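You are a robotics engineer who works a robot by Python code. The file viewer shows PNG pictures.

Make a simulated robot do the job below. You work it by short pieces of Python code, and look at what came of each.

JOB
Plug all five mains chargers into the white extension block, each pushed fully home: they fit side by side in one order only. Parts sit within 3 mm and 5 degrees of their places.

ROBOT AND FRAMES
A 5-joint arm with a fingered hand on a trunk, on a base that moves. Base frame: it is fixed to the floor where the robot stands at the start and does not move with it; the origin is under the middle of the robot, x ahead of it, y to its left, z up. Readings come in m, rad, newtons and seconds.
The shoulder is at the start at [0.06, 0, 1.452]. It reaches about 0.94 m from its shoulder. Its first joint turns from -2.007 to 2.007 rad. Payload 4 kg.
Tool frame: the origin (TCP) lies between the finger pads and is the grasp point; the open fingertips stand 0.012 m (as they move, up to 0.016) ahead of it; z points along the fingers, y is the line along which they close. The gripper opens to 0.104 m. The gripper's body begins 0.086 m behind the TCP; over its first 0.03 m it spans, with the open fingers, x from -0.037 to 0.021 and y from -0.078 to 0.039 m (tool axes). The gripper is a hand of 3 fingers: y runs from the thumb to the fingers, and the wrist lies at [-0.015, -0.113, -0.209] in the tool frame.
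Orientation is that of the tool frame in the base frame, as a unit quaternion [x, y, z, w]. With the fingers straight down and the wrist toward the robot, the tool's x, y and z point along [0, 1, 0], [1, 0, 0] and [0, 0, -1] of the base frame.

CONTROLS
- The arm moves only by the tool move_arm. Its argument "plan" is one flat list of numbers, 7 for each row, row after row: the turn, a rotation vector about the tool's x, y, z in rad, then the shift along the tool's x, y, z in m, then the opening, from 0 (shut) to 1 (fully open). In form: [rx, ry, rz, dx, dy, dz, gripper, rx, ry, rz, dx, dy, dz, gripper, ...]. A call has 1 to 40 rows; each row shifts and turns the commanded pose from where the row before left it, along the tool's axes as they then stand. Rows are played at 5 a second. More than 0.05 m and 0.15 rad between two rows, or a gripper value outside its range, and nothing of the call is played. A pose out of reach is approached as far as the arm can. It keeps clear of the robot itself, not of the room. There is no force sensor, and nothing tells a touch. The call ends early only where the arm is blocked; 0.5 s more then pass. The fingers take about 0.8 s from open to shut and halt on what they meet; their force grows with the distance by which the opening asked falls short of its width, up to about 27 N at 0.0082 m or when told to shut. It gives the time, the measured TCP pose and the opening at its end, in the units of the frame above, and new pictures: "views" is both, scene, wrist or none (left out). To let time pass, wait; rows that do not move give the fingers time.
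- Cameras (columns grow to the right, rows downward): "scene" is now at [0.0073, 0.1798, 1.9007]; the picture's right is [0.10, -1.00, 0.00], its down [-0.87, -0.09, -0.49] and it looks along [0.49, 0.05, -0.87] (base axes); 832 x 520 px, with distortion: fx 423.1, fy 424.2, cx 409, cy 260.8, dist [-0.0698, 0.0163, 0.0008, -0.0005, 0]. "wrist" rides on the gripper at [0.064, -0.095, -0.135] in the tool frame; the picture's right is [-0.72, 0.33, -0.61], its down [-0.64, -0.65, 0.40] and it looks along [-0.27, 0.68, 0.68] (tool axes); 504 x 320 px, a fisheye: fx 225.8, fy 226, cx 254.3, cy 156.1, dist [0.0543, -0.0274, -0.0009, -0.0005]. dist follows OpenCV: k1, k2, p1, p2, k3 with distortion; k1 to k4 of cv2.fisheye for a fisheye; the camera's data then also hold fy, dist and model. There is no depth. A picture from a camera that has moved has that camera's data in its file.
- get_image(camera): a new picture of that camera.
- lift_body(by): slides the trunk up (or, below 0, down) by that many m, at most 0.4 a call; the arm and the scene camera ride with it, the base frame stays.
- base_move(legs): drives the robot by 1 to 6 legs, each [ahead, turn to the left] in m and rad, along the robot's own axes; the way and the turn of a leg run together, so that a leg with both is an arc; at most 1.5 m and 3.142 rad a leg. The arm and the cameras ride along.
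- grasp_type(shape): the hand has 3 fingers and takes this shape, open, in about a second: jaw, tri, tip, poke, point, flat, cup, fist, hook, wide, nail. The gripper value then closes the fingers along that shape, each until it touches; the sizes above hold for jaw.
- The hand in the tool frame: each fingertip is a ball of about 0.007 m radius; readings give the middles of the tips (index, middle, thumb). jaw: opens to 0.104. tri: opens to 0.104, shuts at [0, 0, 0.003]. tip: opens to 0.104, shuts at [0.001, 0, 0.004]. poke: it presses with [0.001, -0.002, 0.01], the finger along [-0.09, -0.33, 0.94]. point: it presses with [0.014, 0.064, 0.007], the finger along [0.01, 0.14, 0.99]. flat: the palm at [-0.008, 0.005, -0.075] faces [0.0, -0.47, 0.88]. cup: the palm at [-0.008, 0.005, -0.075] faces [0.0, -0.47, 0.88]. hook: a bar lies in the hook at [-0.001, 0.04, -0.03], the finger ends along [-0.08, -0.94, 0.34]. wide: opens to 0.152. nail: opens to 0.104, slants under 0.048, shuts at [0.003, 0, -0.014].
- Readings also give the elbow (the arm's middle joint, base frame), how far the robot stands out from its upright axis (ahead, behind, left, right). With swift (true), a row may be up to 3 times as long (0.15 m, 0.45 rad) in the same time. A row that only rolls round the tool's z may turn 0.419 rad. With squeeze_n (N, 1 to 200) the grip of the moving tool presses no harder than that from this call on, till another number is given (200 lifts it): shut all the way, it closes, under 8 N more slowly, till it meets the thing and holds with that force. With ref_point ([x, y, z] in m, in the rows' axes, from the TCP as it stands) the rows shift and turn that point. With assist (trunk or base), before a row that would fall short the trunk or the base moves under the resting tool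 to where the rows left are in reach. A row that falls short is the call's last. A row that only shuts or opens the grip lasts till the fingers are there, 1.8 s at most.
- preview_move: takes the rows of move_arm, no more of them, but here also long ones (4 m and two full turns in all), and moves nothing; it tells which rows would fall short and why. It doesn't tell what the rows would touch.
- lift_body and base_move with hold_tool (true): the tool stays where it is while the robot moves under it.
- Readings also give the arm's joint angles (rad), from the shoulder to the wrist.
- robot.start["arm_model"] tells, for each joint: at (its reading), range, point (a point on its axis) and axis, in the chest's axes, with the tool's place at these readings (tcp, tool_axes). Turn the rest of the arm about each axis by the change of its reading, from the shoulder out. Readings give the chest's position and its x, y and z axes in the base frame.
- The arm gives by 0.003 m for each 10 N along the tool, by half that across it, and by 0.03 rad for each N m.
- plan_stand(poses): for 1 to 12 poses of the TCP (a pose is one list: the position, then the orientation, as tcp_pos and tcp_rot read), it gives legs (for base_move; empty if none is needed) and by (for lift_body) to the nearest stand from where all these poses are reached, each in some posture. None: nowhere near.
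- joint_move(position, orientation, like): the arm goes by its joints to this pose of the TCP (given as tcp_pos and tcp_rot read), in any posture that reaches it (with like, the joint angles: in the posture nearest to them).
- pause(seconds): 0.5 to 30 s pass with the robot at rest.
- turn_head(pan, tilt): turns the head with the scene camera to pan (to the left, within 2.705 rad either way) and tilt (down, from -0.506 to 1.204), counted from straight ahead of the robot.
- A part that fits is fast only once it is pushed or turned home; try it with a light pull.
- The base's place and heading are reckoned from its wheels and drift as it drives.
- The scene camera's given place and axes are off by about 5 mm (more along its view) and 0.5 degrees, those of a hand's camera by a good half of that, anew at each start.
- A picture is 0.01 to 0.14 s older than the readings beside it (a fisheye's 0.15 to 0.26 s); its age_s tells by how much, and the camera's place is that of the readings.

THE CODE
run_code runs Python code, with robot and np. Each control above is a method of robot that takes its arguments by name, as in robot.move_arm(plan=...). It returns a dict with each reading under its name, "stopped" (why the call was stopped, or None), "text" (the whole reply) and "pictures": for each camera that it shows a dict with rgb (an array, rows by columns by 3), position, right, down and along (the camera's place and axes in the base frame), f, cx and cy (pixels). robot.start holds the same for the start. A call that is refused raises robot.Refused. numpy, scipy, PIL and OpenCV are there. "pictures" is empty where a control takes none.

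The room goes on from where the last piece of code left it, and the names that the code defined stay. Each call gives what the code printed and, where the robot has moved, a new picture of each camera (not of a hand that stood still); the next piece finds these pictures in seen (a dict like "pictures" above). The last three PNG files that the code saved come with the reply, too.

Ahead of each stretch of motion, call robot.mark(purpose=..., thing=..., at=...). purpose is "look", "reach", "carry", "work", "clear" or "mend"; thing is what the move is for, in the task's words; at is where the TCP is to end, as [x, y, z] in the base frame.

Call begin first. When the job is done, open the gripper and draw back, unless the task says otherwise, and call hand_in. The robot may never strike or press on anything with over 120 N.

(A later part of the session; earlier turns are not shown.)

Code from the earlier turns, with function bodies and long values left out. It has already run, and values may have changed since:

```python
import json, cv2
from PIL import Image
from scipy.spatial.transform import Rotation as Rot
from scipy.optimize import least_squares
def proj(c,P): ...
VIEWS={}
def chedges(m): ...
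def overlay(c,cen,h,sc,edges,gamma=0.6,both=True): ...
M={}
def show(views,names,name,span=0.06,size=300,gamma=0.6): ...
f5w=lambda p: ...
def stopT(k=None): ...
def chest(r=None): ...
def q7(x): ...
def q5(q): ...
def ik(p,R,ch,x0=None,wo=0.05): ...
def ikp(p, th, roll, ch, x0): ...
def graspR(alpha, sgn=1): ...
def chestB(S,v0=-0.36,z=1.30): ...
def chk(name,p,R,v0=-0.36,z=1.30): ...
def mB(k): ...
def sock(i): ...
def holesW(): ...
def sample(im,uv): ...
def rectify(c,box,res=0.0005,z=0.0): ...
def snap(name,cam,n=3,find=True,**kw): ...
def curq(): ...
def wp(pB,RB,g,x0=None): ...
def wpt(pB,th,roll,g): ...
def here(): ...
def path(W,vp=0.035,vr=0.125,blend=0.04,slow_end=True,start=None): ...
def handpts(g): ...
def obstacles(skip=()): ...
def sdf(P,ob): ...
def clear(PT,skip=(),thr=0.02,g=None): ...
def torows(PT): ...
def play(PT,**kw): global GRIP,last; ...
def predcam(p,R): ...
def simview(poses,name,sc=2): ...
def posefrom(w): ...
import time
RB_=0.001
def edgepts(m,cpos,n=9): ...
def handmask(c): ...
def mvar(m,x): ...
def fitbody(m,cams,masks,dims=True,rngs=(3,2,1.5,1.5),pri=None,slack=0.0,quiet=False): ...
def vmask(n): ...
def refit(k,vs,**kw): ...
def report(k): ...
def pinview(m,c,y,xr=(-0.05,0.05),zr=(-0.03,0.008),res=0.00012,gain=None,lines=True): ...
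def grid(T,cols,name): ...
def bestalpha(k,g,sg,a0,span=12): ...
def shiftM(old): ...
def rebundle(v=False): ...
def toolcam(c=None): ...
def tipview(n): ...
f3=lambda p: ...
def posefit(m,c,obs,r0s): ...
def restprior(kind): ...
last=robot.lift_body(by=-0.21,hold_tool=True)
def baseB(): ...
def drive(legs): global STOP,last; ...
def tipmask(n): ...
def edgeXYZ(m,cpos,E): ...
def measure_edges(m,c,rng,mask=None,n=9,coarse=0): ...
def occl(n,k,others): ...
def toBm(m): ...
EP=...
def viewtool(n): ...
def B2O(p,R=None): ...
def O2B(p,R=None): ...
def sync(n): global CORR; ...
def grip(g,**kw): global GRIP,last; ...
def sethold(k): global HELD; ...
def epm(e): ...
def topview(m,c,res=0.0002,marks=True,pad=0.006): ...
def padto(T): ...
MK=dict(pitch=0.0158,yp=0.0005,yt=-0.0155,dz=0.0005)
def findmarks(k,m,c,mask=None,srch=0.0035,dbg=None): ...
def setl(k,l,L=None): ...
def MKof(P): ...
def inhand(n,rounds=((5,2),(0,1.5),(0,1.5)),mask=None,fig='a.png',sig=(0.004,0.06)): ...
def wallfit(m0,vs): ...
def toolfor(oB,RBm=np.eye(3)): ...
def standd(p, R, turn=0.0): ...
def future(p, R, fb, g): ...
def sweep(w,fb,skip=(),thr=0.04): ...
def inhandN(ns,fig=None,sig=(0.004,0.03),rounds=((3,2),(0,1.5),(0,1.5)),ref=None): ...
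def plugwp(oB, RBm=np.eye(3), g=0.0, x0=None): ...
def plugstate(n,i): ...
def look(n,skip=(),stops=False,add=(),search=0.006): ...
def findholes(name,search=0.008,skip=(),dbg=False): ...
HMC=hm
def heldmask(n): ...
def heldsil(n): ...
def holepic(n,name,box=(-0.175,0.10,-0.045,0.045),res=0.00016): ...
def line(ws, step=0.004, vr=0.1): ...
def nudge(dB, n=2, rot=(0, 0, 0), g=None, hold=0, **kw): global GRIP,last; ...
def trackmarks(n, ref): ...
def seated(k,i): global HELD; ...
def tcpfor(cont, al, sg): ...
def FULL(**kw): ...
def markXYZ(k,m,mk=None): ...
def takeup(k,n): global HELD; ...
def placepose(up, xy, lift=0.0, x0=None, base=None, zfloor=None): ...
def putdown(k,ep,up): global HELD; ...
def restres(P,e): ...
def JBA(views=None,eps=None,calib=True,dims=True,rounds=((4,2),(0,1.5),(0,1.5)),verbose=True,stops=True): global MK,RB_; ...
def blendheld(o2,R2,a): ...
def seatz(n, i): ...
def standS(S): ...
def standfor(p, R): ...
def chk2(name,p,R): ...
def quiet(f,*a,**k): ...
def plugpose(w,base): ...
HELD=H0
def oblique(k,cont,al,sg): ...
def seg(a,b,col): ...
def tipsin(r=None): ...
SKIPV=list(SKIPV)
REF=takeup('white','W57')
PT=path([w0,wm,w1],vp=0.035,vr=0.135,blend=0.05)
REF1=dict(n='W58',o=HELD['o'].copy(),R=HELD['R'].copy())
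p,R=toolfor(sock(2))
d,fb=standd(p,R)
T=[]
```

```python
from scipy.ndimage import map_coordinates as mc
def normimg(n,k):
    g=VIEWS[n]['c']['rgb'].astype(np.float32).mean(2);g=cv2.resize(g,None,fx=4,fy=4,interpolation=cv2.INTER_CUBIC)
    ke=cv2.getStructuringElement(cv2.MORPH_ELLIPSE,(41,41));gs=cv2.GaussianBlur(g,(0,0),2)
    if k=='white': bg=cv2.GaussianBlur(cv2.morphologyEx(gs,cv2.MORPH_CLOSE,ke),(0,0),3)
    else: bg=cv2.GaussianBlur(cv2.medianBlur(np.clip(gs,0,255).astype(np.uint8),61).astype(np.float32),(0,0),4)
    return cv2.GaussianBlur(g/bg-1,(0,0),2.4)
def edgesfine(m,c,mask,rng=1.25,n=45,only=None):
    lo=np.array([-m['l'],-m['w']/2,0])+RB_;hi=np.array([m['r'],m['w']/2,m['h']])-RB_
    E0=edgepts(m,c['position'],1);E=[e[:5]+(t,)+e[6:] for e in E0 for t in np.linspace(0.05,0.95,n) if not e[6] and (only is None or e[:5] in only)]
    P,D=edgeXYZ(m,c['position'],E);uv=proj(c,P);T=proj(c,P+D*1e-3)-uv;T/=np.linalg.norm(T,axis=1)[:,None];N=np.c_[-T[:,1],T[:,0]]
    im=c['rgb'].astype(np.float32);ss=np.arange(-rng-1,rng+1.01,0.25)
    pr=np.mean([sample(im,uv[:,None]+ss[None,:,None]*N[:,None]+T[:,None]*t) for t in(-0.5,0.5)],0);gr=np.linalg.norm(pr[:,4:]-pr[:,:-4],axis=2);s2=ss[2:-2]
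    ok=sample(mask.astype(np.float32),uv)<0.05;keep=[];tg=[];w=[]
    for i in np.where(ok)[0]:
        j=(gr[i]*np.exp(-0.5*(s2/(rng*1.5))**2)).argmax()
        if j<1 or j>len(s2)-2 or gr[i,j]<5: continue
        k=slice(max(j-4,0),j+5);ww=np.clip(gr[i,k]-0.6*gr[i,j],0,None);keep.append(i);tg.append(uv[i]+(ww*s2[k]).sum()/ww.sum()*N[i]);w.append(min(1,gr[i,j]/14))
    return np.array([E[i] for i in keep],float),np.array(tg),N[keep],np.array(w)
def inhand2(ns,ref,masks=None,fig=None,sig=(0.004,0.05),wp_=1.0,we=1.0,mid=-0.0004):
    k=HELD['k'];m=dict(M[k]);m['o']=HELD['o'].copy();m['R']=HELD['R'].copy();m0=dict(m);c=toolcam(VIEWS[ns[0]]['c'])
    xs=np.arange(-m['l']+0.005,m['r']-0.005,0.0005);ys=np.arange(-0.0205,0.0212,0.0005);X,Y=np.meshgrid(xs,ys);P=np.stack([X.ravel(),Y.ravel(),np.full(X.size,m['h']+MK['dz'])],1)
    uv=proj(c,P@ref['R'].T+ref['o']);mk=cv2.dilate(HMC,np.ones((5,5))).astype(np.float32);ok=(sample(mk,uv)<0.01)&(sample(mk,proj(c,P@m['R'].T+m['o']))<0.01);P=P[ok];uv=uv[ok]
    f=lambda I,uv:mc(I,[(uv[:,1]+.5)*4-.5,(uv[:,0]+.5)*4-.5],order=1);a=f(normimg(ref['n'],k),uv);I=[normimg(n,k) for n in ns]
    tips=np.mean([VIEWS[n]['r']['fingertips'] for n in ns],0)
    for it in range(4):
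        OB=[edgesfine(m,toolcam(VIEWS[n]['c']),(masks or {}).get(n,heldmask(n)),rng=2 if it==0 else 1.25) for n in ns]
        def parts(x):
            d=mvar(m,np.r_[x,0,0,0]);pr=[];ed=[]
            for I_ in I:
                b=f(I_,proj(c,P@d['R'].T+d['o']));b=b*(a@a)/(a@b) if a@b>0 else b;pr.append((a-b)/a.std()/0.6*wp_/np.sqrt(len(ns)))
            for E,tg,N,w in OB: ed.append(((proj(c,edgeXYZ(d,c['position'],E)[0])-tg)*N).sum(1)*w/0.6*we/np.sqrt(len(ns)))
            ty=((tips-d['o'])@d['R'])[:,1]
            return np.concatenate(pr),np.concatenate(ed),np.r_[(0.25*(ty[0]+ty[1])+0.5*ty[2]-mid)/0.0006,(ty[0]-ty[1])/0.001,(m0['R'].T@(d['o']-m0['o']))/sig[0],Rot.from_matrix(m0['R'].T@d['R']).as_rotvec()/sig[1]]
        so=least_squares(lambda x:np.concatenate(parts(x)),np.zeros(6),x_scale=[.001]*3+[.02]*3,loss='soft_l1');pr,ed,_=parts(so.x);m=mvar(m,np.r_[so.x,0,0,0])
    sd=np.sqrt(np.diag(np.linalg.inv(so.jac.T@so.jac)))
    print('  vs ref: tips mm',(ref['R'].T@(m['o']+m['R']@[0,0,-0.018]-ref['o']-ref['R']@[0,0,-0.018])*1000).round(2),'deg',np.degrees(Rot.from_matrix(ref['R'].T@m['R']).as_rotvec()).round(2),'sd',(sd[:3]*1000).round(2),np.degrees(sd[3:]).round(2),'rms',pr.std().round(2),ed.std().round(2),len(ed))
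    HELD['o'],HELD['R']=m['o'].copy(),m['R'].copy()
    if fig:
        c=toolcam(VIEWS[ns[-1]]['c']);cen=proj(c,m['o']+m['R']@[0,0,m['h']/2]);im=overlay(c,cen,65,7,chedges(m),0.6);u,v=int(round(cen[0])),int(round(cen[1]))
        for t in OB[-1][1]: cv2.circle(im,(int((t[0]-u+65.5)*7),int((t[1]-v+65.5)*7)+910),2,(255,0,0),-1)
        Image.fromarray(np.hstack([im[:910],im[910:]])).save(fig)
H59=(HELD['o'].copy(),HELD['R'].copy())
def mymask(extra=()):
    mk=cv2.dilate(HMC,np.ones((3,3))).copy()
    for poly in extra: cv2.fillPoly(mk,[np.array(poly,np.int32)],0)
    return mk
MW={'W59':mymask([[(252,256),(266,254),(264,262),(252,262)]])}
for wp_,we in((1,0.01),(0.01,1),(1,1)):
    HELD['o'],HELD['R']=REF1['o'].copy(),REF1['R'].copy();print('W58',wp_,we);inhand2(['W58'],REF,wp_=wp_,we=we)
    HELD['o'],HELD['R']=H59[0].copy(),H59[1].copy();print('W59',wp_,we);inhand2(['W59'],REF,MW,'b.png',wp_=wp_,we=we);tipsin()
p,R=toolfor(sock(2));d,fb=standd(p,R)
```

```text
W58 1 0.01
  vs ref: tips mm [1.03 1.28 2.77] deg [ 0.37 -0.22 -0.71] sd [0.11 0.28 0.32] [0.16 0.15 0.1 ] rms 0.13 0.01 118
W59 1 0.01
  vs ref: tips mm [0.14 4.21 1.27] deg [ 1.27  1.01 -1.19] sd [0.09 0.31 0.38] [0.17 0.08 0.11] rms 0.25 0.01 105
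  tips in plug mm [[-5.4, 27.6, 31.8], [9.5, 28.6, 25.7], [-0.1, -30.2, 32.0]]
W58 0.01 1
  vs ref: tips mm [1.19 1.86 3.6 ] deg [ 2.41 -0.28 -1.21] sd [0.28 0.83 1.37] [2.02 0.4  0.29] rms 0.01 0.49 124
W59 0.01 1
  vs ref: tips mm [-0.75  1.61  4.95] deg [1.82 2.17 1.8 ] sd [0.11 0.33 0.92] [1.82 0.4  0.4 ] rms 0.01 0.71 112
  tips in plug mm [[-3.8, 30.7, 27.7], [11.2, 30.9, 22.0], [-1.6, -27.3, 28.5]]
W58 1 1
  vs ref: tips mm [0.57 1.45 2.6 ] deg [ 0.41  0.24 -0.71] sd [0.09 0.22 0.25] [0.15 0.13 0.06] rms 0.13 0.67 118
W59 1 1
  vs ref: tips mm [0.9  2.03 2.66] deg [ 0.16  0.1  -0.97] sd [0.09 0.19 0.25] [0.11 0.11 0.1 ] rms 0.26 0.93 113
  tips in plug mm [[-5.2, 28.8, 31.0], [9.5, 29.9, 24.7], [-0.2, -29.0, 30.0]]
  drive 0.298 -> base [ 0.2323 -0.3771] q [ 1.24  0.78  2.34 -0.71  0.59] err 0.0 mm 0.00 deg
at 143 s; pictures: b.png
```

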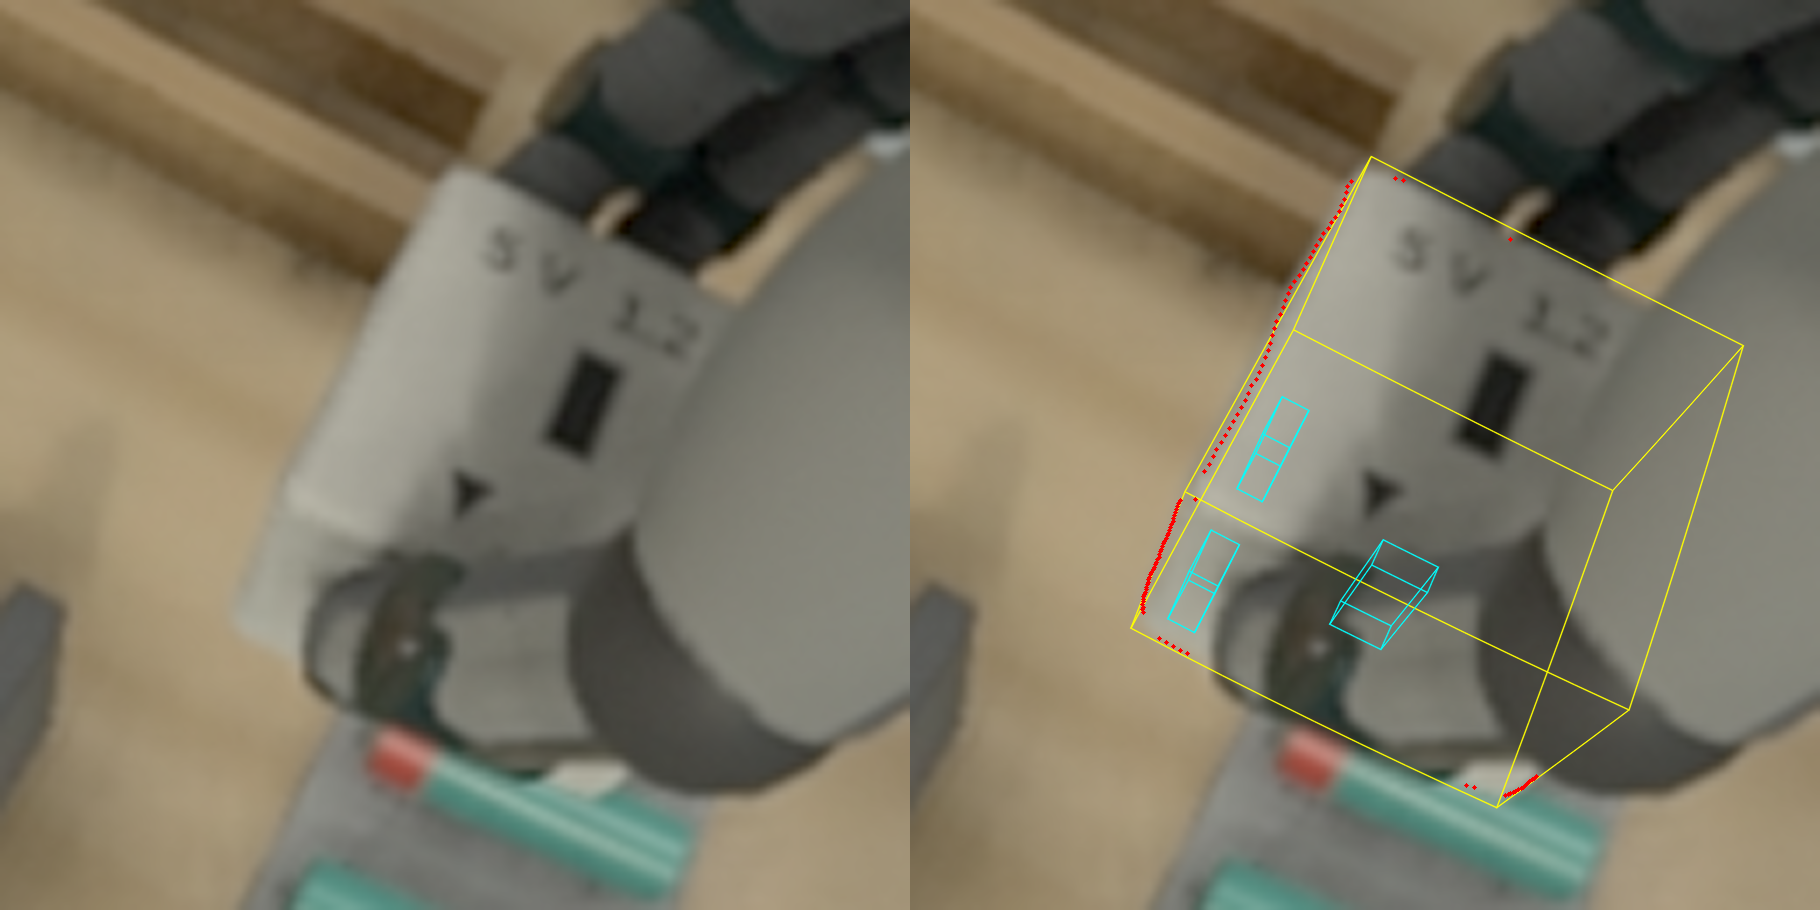

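```python
_norm0=normimg
def normimg(n,k): return _norm0(n,k).astype(np.float64)
for wp_,we in((1,0.01),(0.01,1),(1,1),(1,2)):
    HELD['o'],HELD['R']=REF1['o'].copy(),REF1['R'].copy();print('W58',wp_,we);inhand2(['W58'],REF,wp_=wp_,we=we)
    HELD['o'],HELD['R']=H59[0].copy(),H59[1].copy();print('W59',wp_,we);inhand2(['W59'],REF,MW,'b.png',wp_=wp_,we=we);tipsin()
p,R=toolfor(sock(2));d,fb=standd(p,R)
```

```text
W58 1 0.01
  vs ref: tips mm [0.84 1.74 2.51] deg [ 0.65 -0.01 -0.66] sd [0.37 0.62 0.57] [0.41 0.48 0.12] rms 0.13 0.01 118
W59 1 0.01
  vs ref: tips mm [0.69 4.08 1.27] deg [ 1.19  0.47 -1.15] sd [0.44 0.68 0.62] [0.46 0.57 0.13] rms 0.25 0.01 108
  tips in plug mm [[-5.4, 27.6, 31.9], [9.4, 28.6, 25.7], [-0.2, -30.2, 32.0]]
W58 0.01 1
  vs ref: tips mm [1.19 1.85 3.58] deg [ 2.37 -0.28 -1.21] sd [0.28 0.83 1.37] [2.04 0.4  0.29] rms 0.01 0.49 124
W59 0.01 1
  vs ref: tips mm [-0.74  1.62  4.95] deg [1.84 2.15 1.81] sd [0.11 0.35 0.97] [2.1  0.41 0.4 ] rms 0.01 0.71 112
  tips in plug mm [[-3.8, 30.7, 27.7], [11.2, 30.9, 22.0], [-1.6, -27.3, 28.5]]
W58 1 1
  vs ref: tips mm [0.41 1.63 2.49] deg [ 0.51  0.41 -0.69] sd [0.18 0.35 0.3 ] [0.25 0.26 0.11] rms 0.13 0.68 119
W59 1 1
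  vs ref: tips mm [0.97 2.1  2.6 ] deg [ 0.19  0.04 -0.99] sd [0.16 0.24 0.26] [0.21 0.21 0.12] rms 0.26 0.94 112
  tips in plug mm [[-5.3, 28.7, 31.1], [9.5, 29.8, 24.8], [-0.2, -29.1, 30.1]]
W58 1 2
  vs ref: tips mm [0.39 1.63 2.33] deg [ 0.41  0.44 -0.72] sd [0.13 0.28 0.25] [0.21 0.2  0.1 ] rms 0.14 1.35 121
W59 1 2
  vs ref: tips mm [0.85 1.75 2.99] deg [ 0.12  0.11 -0.82] sd [0.1  0.16 0.19] [0.16 0.14 0.11] rms 0.26 1.8 115
  tips in plug mm [[-5.1, 29.0, 30.7], [9.7, 30.1, 24.4], [-0.3, -28.8, 29.7]]
  drive 0.299 -> base [ 0.231  -0.3773] q [ 1.24  0.78  2.34 -0.72  0.59] err 0.0 mm 0.00 deg
at 143 s; pictures: b.png
```

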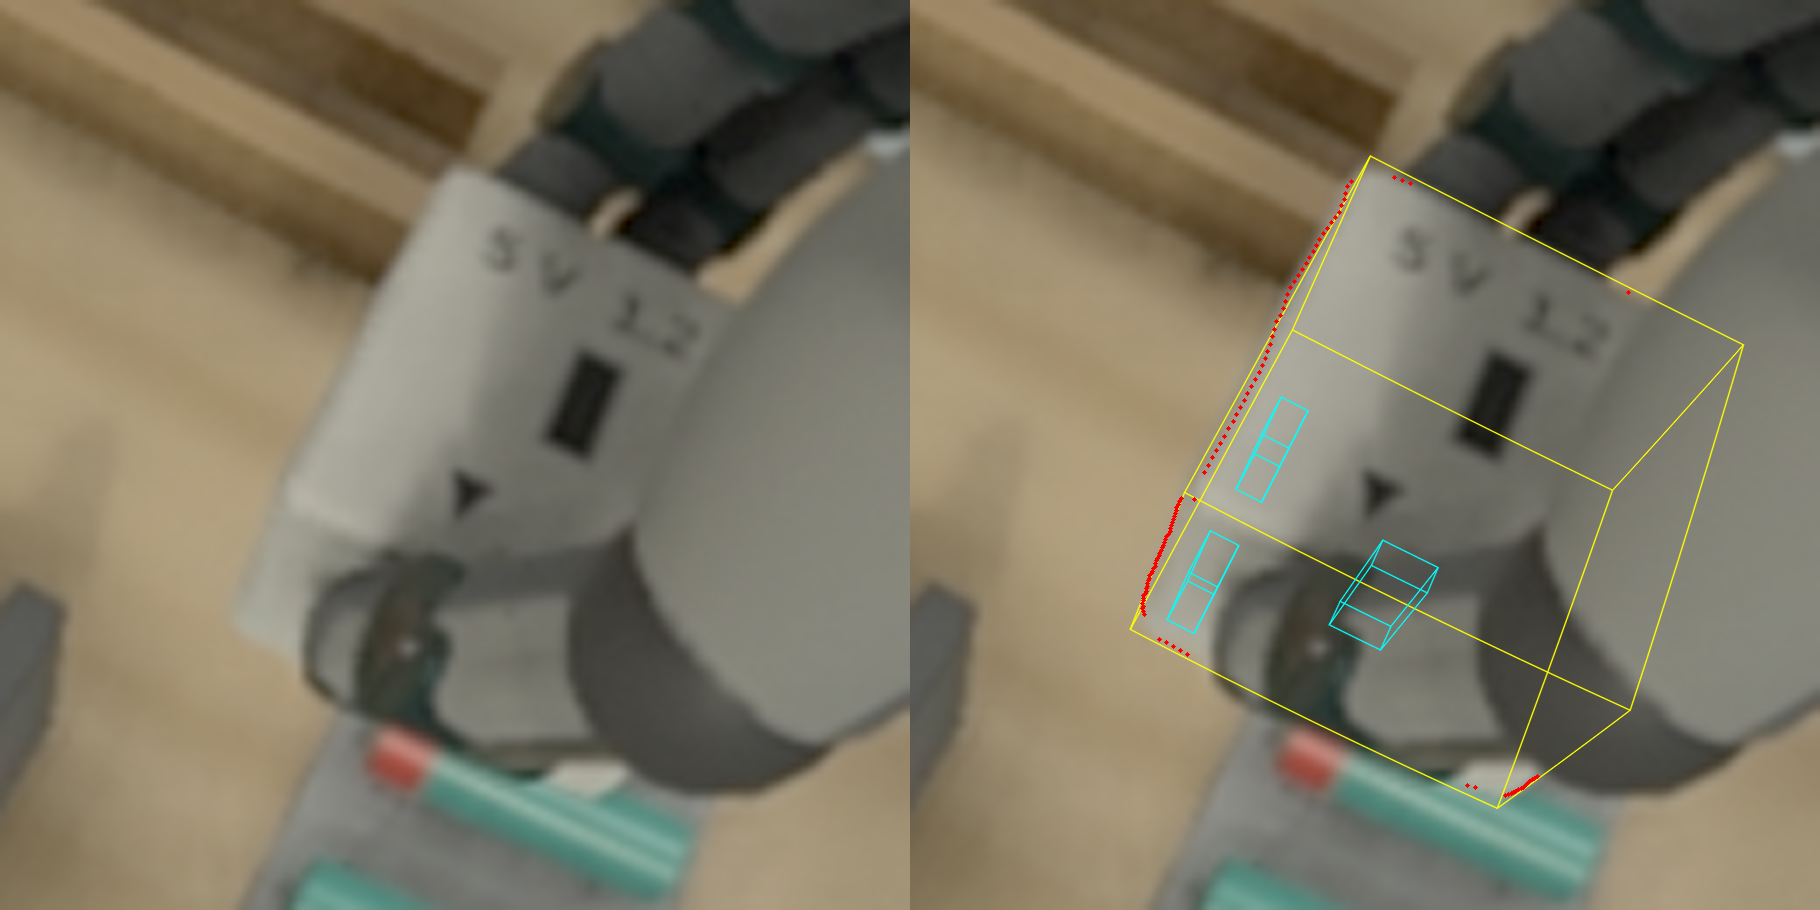

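```python
HELD['o'],HELD['R']=H59[0].copy(),H59[1].copy();inhand2(['W59'],REF,MW,None,wp_=1,we=0.6)
p,R=toolfor(sock(2));d,fb=standd(p,R);sweep(here(),fb,thr=0.04)
drive([[float(d),0.0]])
CORR=(np.zeros(3),np.eye(3))
snap('S12','scene',3,search=0.012)
for e in('red0','blackIn'): EP[e]['v'].append('S12')
look('W60',stops=True,search=0.012,add=['red0','blueIn','greenIn','blackIn'])
JBA(views=['S12','W60'],eps=[],calib=False,dims=False,stops=True);sync('W60');baseB()
inhand2(['W60'],REF,{'W60':MW['W59']},'b.png',wp_=1,we=0.6);tipsin()
p,R=toolfor(sock(2));standd(p,R);plugstate('W60',2)
show(['W60'],['black','blue','red'],'a.png',span=0.055,size=300)
```

```text
vs ref: tips mm [0.96 2.55 2.25] deg [ 0.39  0.09 -1.08] sd [0.23 0.34 0.33] [0.26 0.3  0.12] rms 0.25 0.6 111
  drive 0.296 -> base [ 0.2342 -0.3768] q [ 1.23  0.78  2.34 -0.71  0.59] err 0.0 mm 0.00 deg
  rows 30 max ik err 0.0 mm clear: {'endR': (37, 'pin', 6), 'green': (23, 'pin', 20), 'blue': (39, 'pin', 26)}
stopped None [0.0905, 0.0375, 1.345]
base [ 0.2264 -0.3783] heading 98.4 shoulder [ 0.1671 -0.3871]
S12 off [-0.004  -0.0025] holes [12, 13, 14]
W60 off [-0.011  -0.0045] holes [3, 4, 5, 14]
s_8 [ 0.0053 -0.0033  0.009 ] +- [0.0011 0.0016 0.0022]
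W60 v [ 0.  -0.  -1.2 -1.2  2.   0. ] +- [0.9 0.9 0.5] med res 0.66 [('red0', 15, []), ('blackIn', 30, []), ('blueIn', 48, []), ('greenIn', 60, [])]
  tool [-0.065   0.0038  0.1221] corr mm [ 2.   0.2 -1.9] deg [-0.11 -0.15 -0.13]
s_8 [ 0.0042 -0.0081  0.0137] +- [0.0008 0.001  0.0014]
S12 v [ 0.3  1.2 -0.1  4.6 -0.3  0.4] +- [0.7 0.8 0.9] med res 0.17 [('red0', 63, [])]
W60 v [-0.3 -1.2 -0.6 -2.1 -0.4  2.1] +- [0.7 0.8 0.2] med res 0.5 [('red0', 17, []), ('blackIn', 61, ['t', 'p0', 'p1', 'p2']), ('blueIn', 53, ['t', 'p1']), ('greenIn', 81, ['t', 'p0', 'p1'])]
  tool [-0.0613  0.0032  0.123 ] corr mm [ 2.9  0.8 -1.1] deg [ 0.03 -0.14 -0.01]
base [ 0.2402 -0.374 ] heading 98.6 shoulder [ 0.1809 -0.383 ]
  vs ref: tips mm [0.81 2.7  2.05] deg [ 0.45  0.17 -1.07] sd [0.24 0.34 0.32] [0.26 0.33 0.12] rms 0.2 0.64 91
  tips in plug mm [[-5.3, 28.4, 31.5], [9.5, 29.4, 25.2], [-0.2, -29.5, 30.8]]
  drive 0.004 -> base [ 0.233  -0.3754] q [ 1.24  0.77  2.34 -0.71  0.59] err 0.0 mm 0.00 deg
  plug o-sock mm [ 3.67  3.02 89.61] tips xy mm [3.57 3.15] rot deg [0.44 0.31 0.05]
at 144 s; pictures: scene, wrist, b.png, a.png
```

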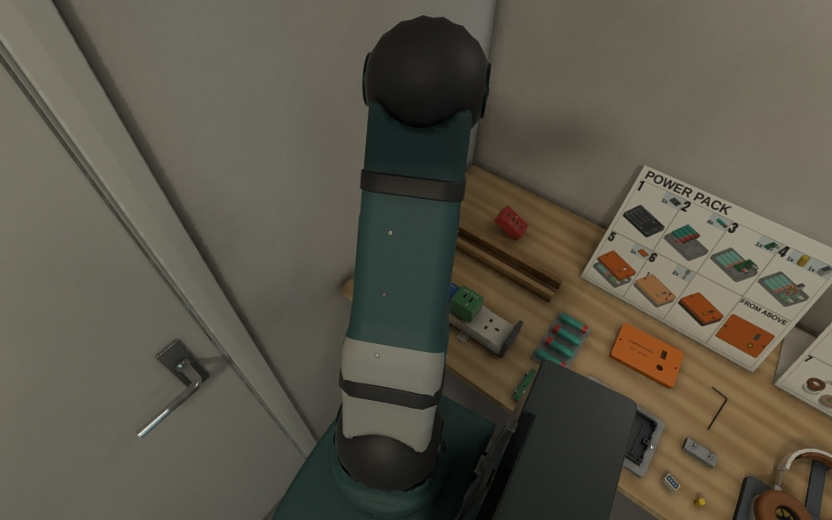

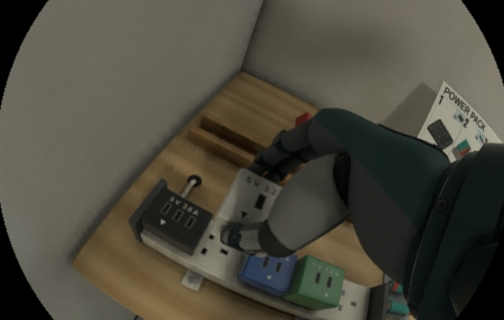

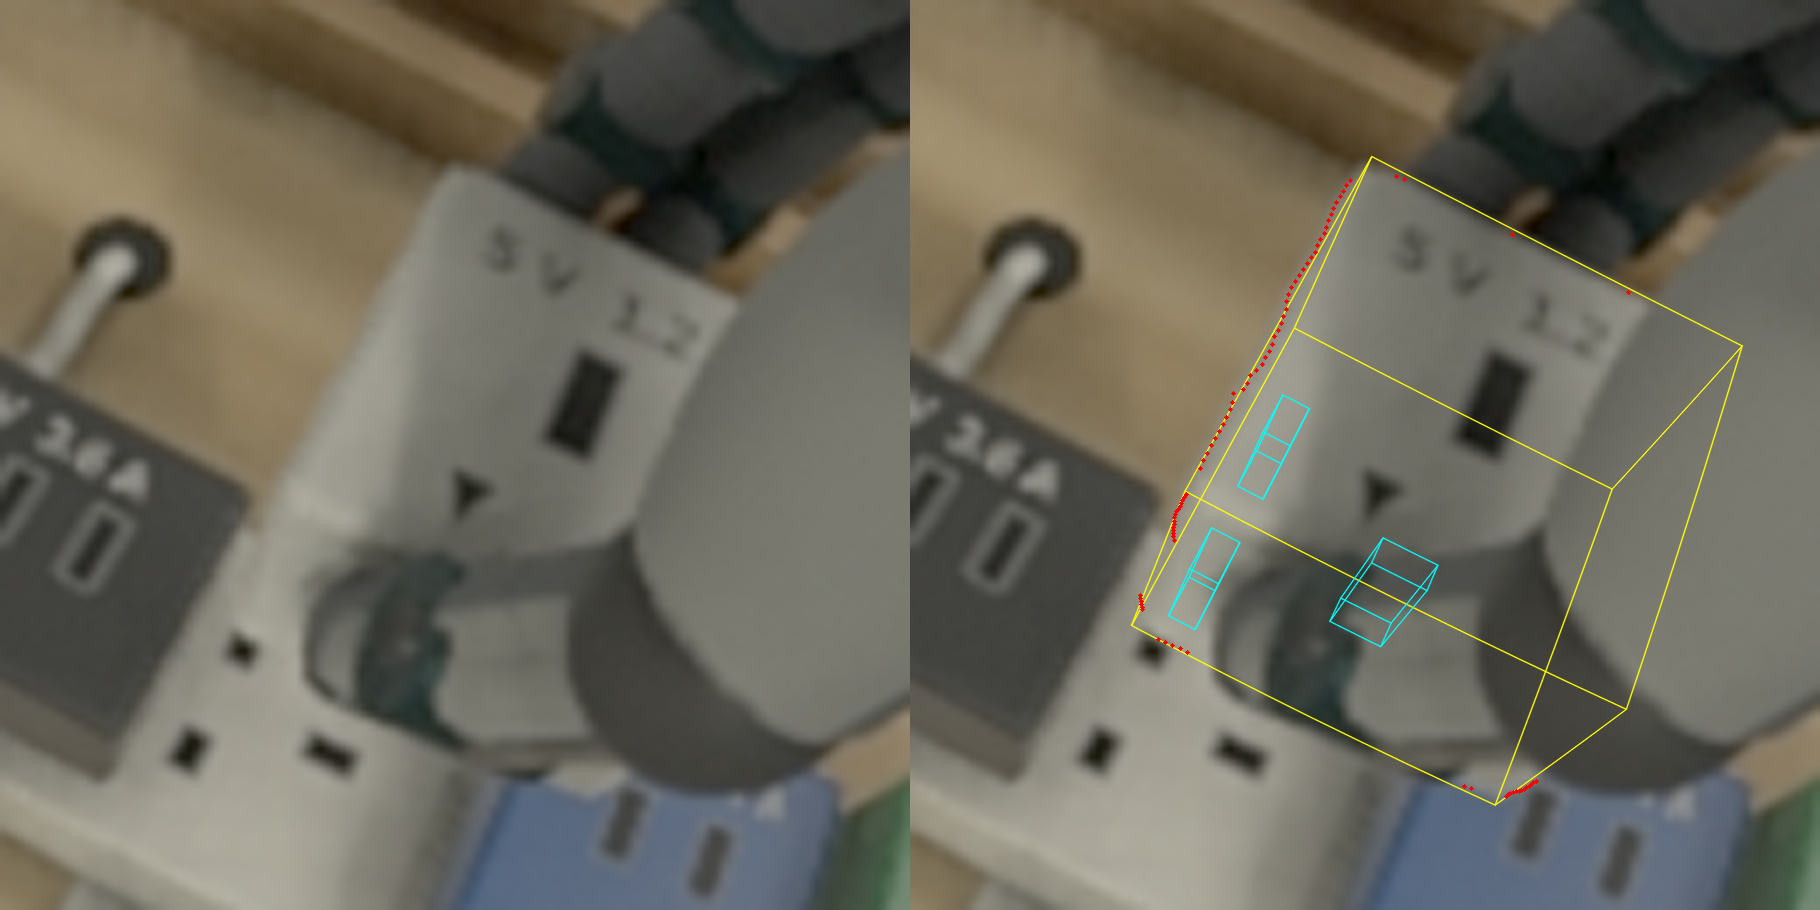

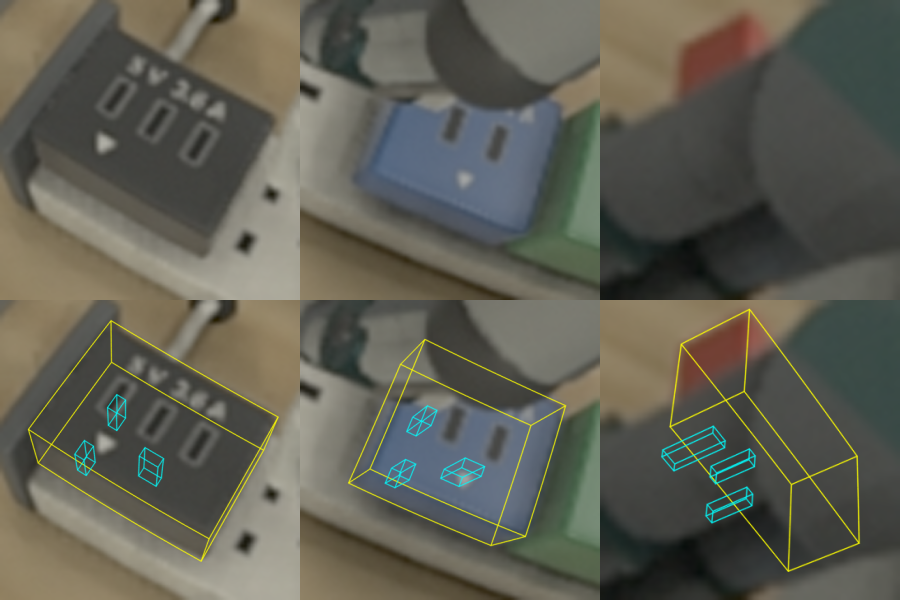

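```python
findholes('W60',search=0.003);EP['greenIn']['v'].append('S12')
JBA(views=['S12','W60'],eps=[],calib=False,dims=False,stops=True);sync('W60');plugstate('W60',2)
wh=plugwp(sock(2)+[0,0,0.040]);PT=path([wh],vp=0.018);clear(PT,thr=0.03)
play(PT)
look('W61',add=['red0','blueIn','greenIn','blackIn'])
snap('S13','scene',3)
inhand2(['W61'],REF,{'W61':MW['W59']},'b.png',wp_=1,we=0.6);tipsin();plugstate('W61',2)
holepic('W61','a.png',box=(-0.17,0.06,-0.045,0.045),res=0.00018)
```

```text
W60 off [-0.0005 -0.001 ] holes [4, 5, 14]
s_8 [ 0.0042 -0.0079  0.0135] +- [0.0008 0.001  0.0014]
S12 v [ 0.3  1.2  0.1  4.6 -0.3  0.3] +- [0.7 0.8 0.8] med res 0.22 [('red0', 63, []), ('greenIn', 80, [])]
W60 v [-0.3 -1.2 -0.5 -2.1 -0.2  2.4] +- [0.7 0.8 0.2] med res 0.5 [('red0', 17, []), ('blackIn', 61, ['t', 'p0', 'p1', 'p2']), ('blueIn', 53, ['t', 'p1']), ('greenIn', 81, ['t', 'p0', 'p1'])]
  tool [-0.0613  0.0032  0.123 ] corr mm [ 3.   0.8 -1. ] deg [ 0.02 -0.15  0.  ]
  plug o-sock mm [ 3.64  3.01 89.63] tips xy mm [3.55 3.14] rot deg [0.43 0.31 0.05]
  plug at [-0.066  0.     0.04 ] q [ 1.22  0.63  2.38 -0.61  0.61] err 0.0 mm rot(block) deg [-0.16  0.31  0.27]
  rows 5 max ik err 0.0 mm clear: {'block': (17, 'pin', 4), 'black': (7, 'pin', 4), 'blue': (12, 'body', 4)}
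  t 145.8 tcpB [-0.0609  0.0029  0.0746] miss mm (tcp, fk) [ 0.7 -4.4  1.2] [ 0.  -2.2  0.1] rot deg [ 0.   0.  -0.1] w 0.0391 q [ 1.222  0.634  2.384 -0.609  0.606] chest z 1.2449
W61 off [ 0.0055 -0.0005] holes [14]
W61 v [ 0.9  5.   0.4  1.8 -0.7  1. ] +- [0.2 0.2 0.1] med res 0.51 [('red0', 35, []), ('blackIn', 47, ['t', 'p0', 'p1', 'p2']), ('blueIn', 49, ['t', 'p1']), ('greenIn', 66, ['t', 'p0', 'p1'])]
  tool [-0.0702  0.0003  0.0755] corr mm [-4.6 -0.4  1. ] deg [0.11 0.11 0.02]
S13 off [0.0045 0.001 ] holes [12, 13, 14]
  vs ref: tips mm [0.56 2.08 2.66] deg [ 0.19  0.37 -1.16] sd [0.18 0.31 0.29] [0.24 0.25 0.12] rms 0.19 0.45 115
  tips in plug mm [[-5.2, 28.7, 31.0], [9.6, 29.9, 24.8], [-0.0, -29.1, 30.0]]
  plug o-sock mm [-5.62 -0.81 42.74] tips xy mm [-5.86 -0.91] rot deg [-0.33  0.76  0.25]
at 146 s; pictures: scene, wrist, b.png, a.png
```

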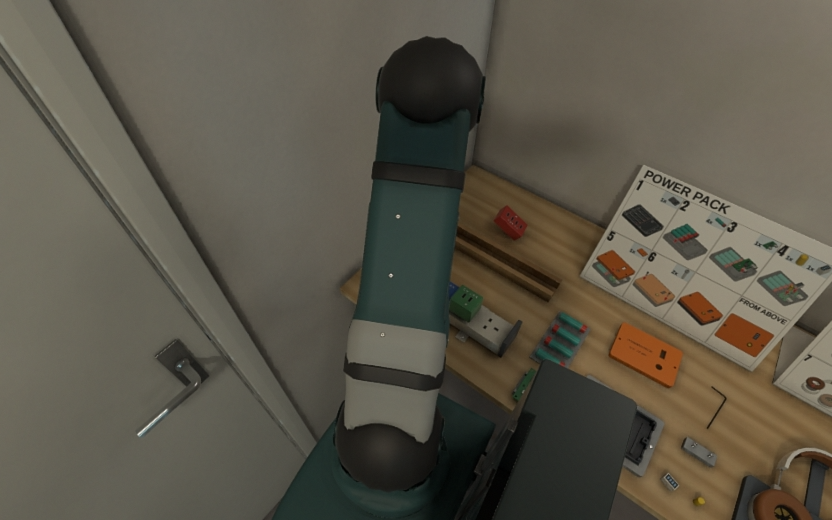

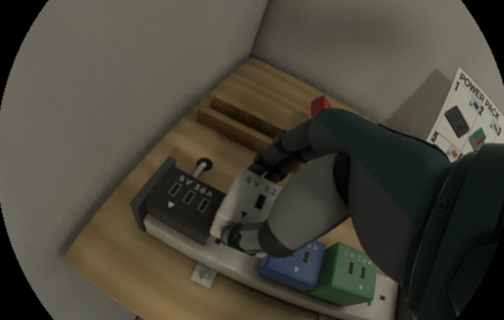

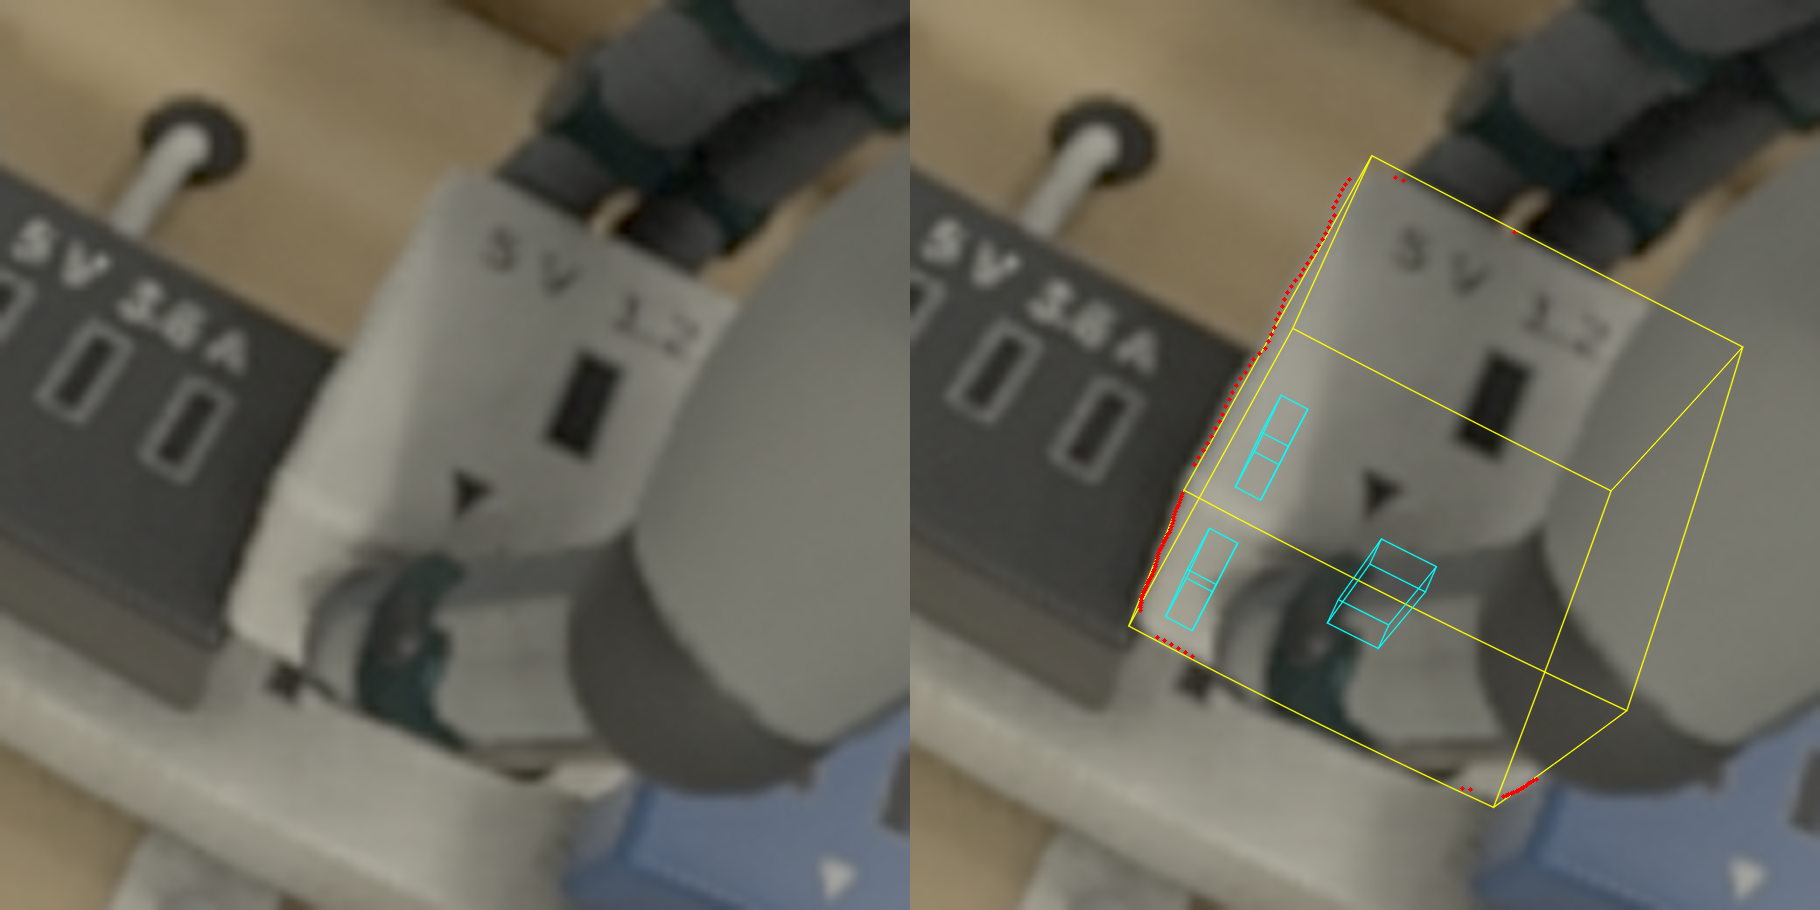

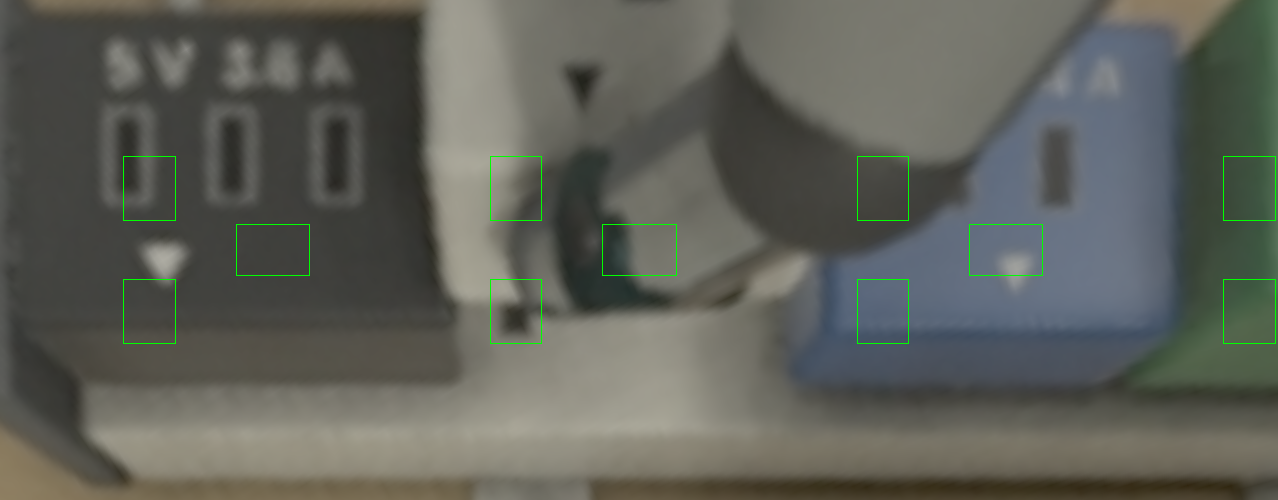

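```python
print(VIEWS['W60']['r']['robot x, y, heading'],VIEWS['W61']['r']['robot x, y, heading'],last['robot x, y, heading'],VIEWS['W60']['r']['chest position'],VIEWS['W61']['r']['chest position'])
SKIPV+=['S12','W60']
for e in('red0','greenIn'): EP[e]['v'].append('S13')
JBA(views=['S13','W61'],eps=[],calib=False,dims=False,stops=True);FULL(verbose=True);sync('W61');baseB()
inhand2(['W59','W60','W61'],REF,{n:MW['W59'] for n in('W59','W60','W61')},None,wp_=1,we=0.7);tipsin();plugstate('W61',2)
show(['W61'],['black','blue','green'],'a.png',span=0.05,size=400)
```

```text
[0.0905, 0.0375, 1.345] [0.0905, 0.0374, 1.345] [0.0905, 0.0374, 1.345] [0.0922, 0.0414, 1.2443] [0.0923, 0.0388, 1.2449]
s_8 [ 0.0048 -0.0026  0.0136] +- [0.0008 0.001  0.0014]
S13 v [-0.3 -0.   0.3 -0.2  0.1 -0.2] +- [0.7 0.8 0.8] med res 0.14 [('red0', 63, []), ('greenIn', 62, [])]
W61 v [ 0.3  0.   0.2  0.5 -0.6  0.4] +- [0.7 0.8 0.1] med res 0.51 [('red0', 35, []), ('blackIn', 47, ['t', 'p0', 'p1', 'p2']), ('blueIn', 49, ['t', 'p1']), ('greenIn', 67, ['t', 'p0', 'p1'])]
s_8 [ 0.0049 -0.0025  0.0136] +- [0.001  0.0013 0.0019]
geo [0.066  0.0111 0.0222] +- [0.0001 0.     0.    ]
wrist [-0.0011 -0.0026 -0.001  -0.0027  0.0034  0.    ] +- [0.0003 0.0003 0.0004 0.0006 0.0006 0.0005]
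mk [ 0.016   0.0009 -0.0149  0.001 ] +- [0.     0.     0.0001 0.0001]
wd [0.0492 0.0013] +- [0.0001 0.0002]
d_black l,r,h [22.3 45.5 32.3] +- [0.09 0.11 0.14]
d_blue l,r,h [28.3 27.2 28.6] +- [0.11 0.1  0.15]
d_green l,r,h [34.5 21.6 45. ] +- [0.14 0.12 0.12]
d_red l,r,h [40.2 39.5 30.1] +- [0.11 0.1  0.14]
d_white l,r,h [16.1 33.4 41. ] +- [0.11 0.18 0.16]
W58 v [0. 0. 0. 0. 0. 0.] +- [0.9 0.9 0.9] med res None []
W59 v [0. 0. 0. 0. 0. 0.] +- [0.9 0.9 0.9] med res None []
W61 v [ 0.3  0.1  0.1 -0.1 -0.6  0.2] +- [0.8 0.8 0.3] med res 0.48 [('red0', 35, []), ('blackIn', 47, ['t', 'p0', 'p1', 'p2']), ('blueIn', 49, ['t', 'p1']), ('greenIn', 66, ['t', 'p0', 'p1'])]
S13 v [-0.3 -0.1  0.3 -0.3  0.1 -0.1] +- [0.8 0.8 0.8] med res 0.16 [('red0', 63, []), ('greenIn', 63, [])]
red  o [-0.0012  0.2988 -0.0146] l,r 40.2 39.5 Y az -171.6 tilt X 31.2 Y -0.4 zmin body -35.6 pins [-36.6 -36.5 -30.4]
  tool [-0.0704  0.0003  0.0753] corr mm [0.6 0.9 0.8] deg [ 0.14  0.01 -0.03]
base [ 0.2348 -0.3741] heading 98.6 shoulder [ 0.1755 -0.3831]
  vs ref: tips mm [0.87 2.18 2.56] deg [ 0.24  0.1  -1.1 ] sd [0.18 0.28 0.27] [0.22 0.24 0.12] rms 0.12 0.36 321
  tips in plug mm [[-5.3, 28.7, 31.1], [9.5, 29.8, 24.8], [-0.1, -29.1, 30.2]]
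  plug o-sock mm [-5.51 -0.64 42.44] tips xy mm [-5.63 -0.72] rot deg [-0.25  0.38  0.27]
at 146 s; pictures: a.png
```

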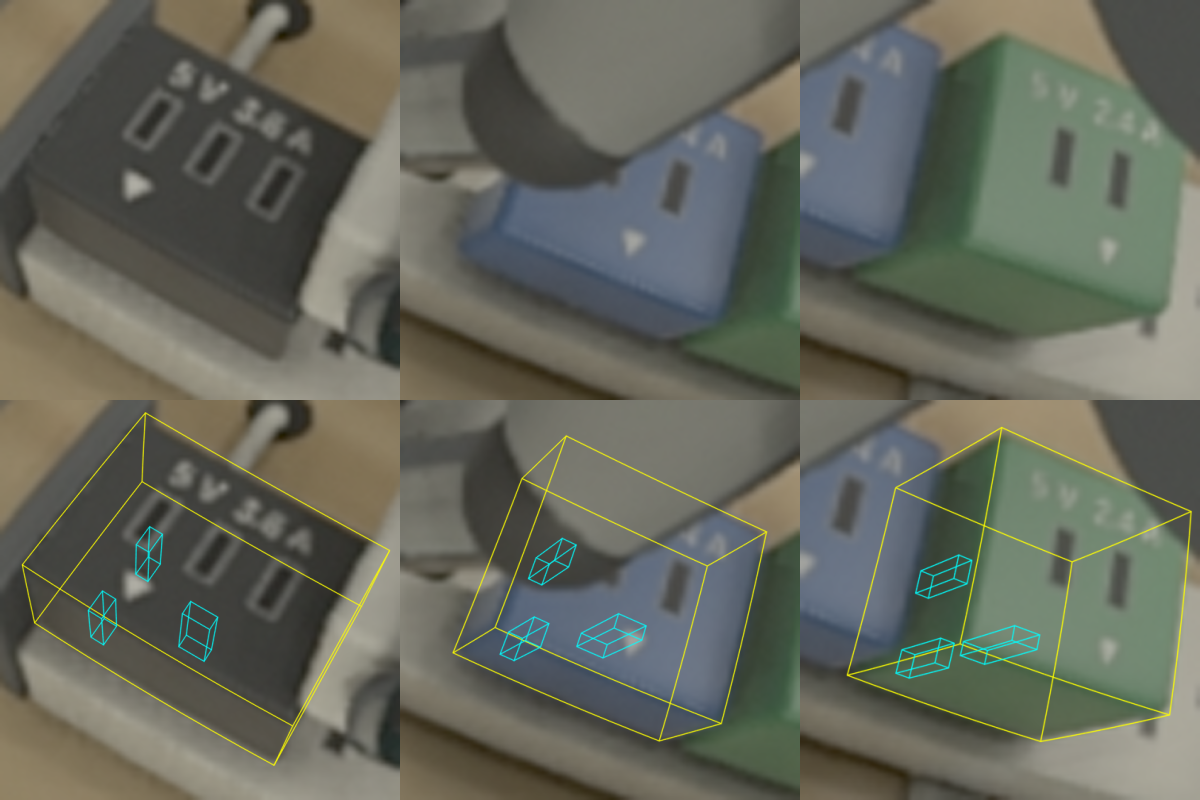

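```python
robot.mark(purpose="work",thing="white charger",at=[float(x) for x in B2O(toolfor(sock(2))[0])])
PT=line([plugwp(sock(2)+[0,0,0.036]),plugwp(sock(2)+[0,0,0.0255])],0.0055);clear(PT,thr=0.02)
play(PT)
look('W62',add=['red0','blueIn','greenIn','blackIn'])
plugstate('W62',2)
inhand2(['W59','W60','W61','W62'],REF,{n:MW['W59'] for n in('W59','W60','W61','W62')},'b.png',wp_=1,we=0.7);plugstate('W62',2);tipsin()
REF2=dict(n='W62',o=HELD['o'].copy(),R=HELD['R'].copy())
```

```text
plug at [-0.066  0.     0.036] q [ 1.23  0.65  2.38 -0.63  0.6 ] err 0.0 mm rot(block) deg [-0.04  0.08  0.07]
  plug at [-0.066   0.      0.0255] q [ 1.23  0.69  2.37 -0.66  0.6 ] err 0.0 mm rot(block) deg [-0.04  0.08  0.07]
  rows 4 max ik err 0.0 mm clear: {'block': (2, 'pin', 3), 'black': (4, 'pin', 0), 'blue': (4, 'body', 3)}
  t 146.9 tcpB [-0.0636  0.0011  0.0584] miss mm (tcp, fk) [-0.4 -1.4 -0. ] [0.5 0.4 1.2] rot deg [-0.1  0.2  0. ] w 0.0391 q [ 1.232  0.688  2.375 -0.658  0.599] chest z 1.2449
W62 off [-0.0045 -0.0005] holes [14]
W62 v [-0.1 -0.3  2.9 -1.5 -0.8 -0.1] +- [0.2 0.2 0.1] med res 0.38 [('red0', 45, []), ('blackIn', 51, ['t', 'p0', 'p1', 'p2']), ('blueIn', 45, ['t']), ('greenIn', 58, ['t', 'p0'])]
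  tool [-0.0651  0.0002  0.0605] corr mm [ 1.1 -0.2  1.7] deg [-0.04 -0.08 -0.02]
  plug o-sock mm [-0.11 -0.67 27.62] tips xy mm [-0.16 -0.7 ] rot deg [-0.1   0.16  0.01]
  vs ref: tips mm [1.04 2.34 2.39] deg [ 0.3  -0.05 -1.09] sd [0.17 0.27 0.27] [0.22 0.23 0.11] rms 0.11 0.32 423
  plug o-sock mm [ 0.01 -0.53 27.46] tips xy mm [ 0.   -0.54] rot deg [-0.04  0.01  0.02]
  tips in plug mm [[-5.3, 28.6, 31.2], [9.5, 29.7, 24.9], [-0.2, -29.2, 30.4]]
at 147 s; pictures: scene, wrist, b.png
```

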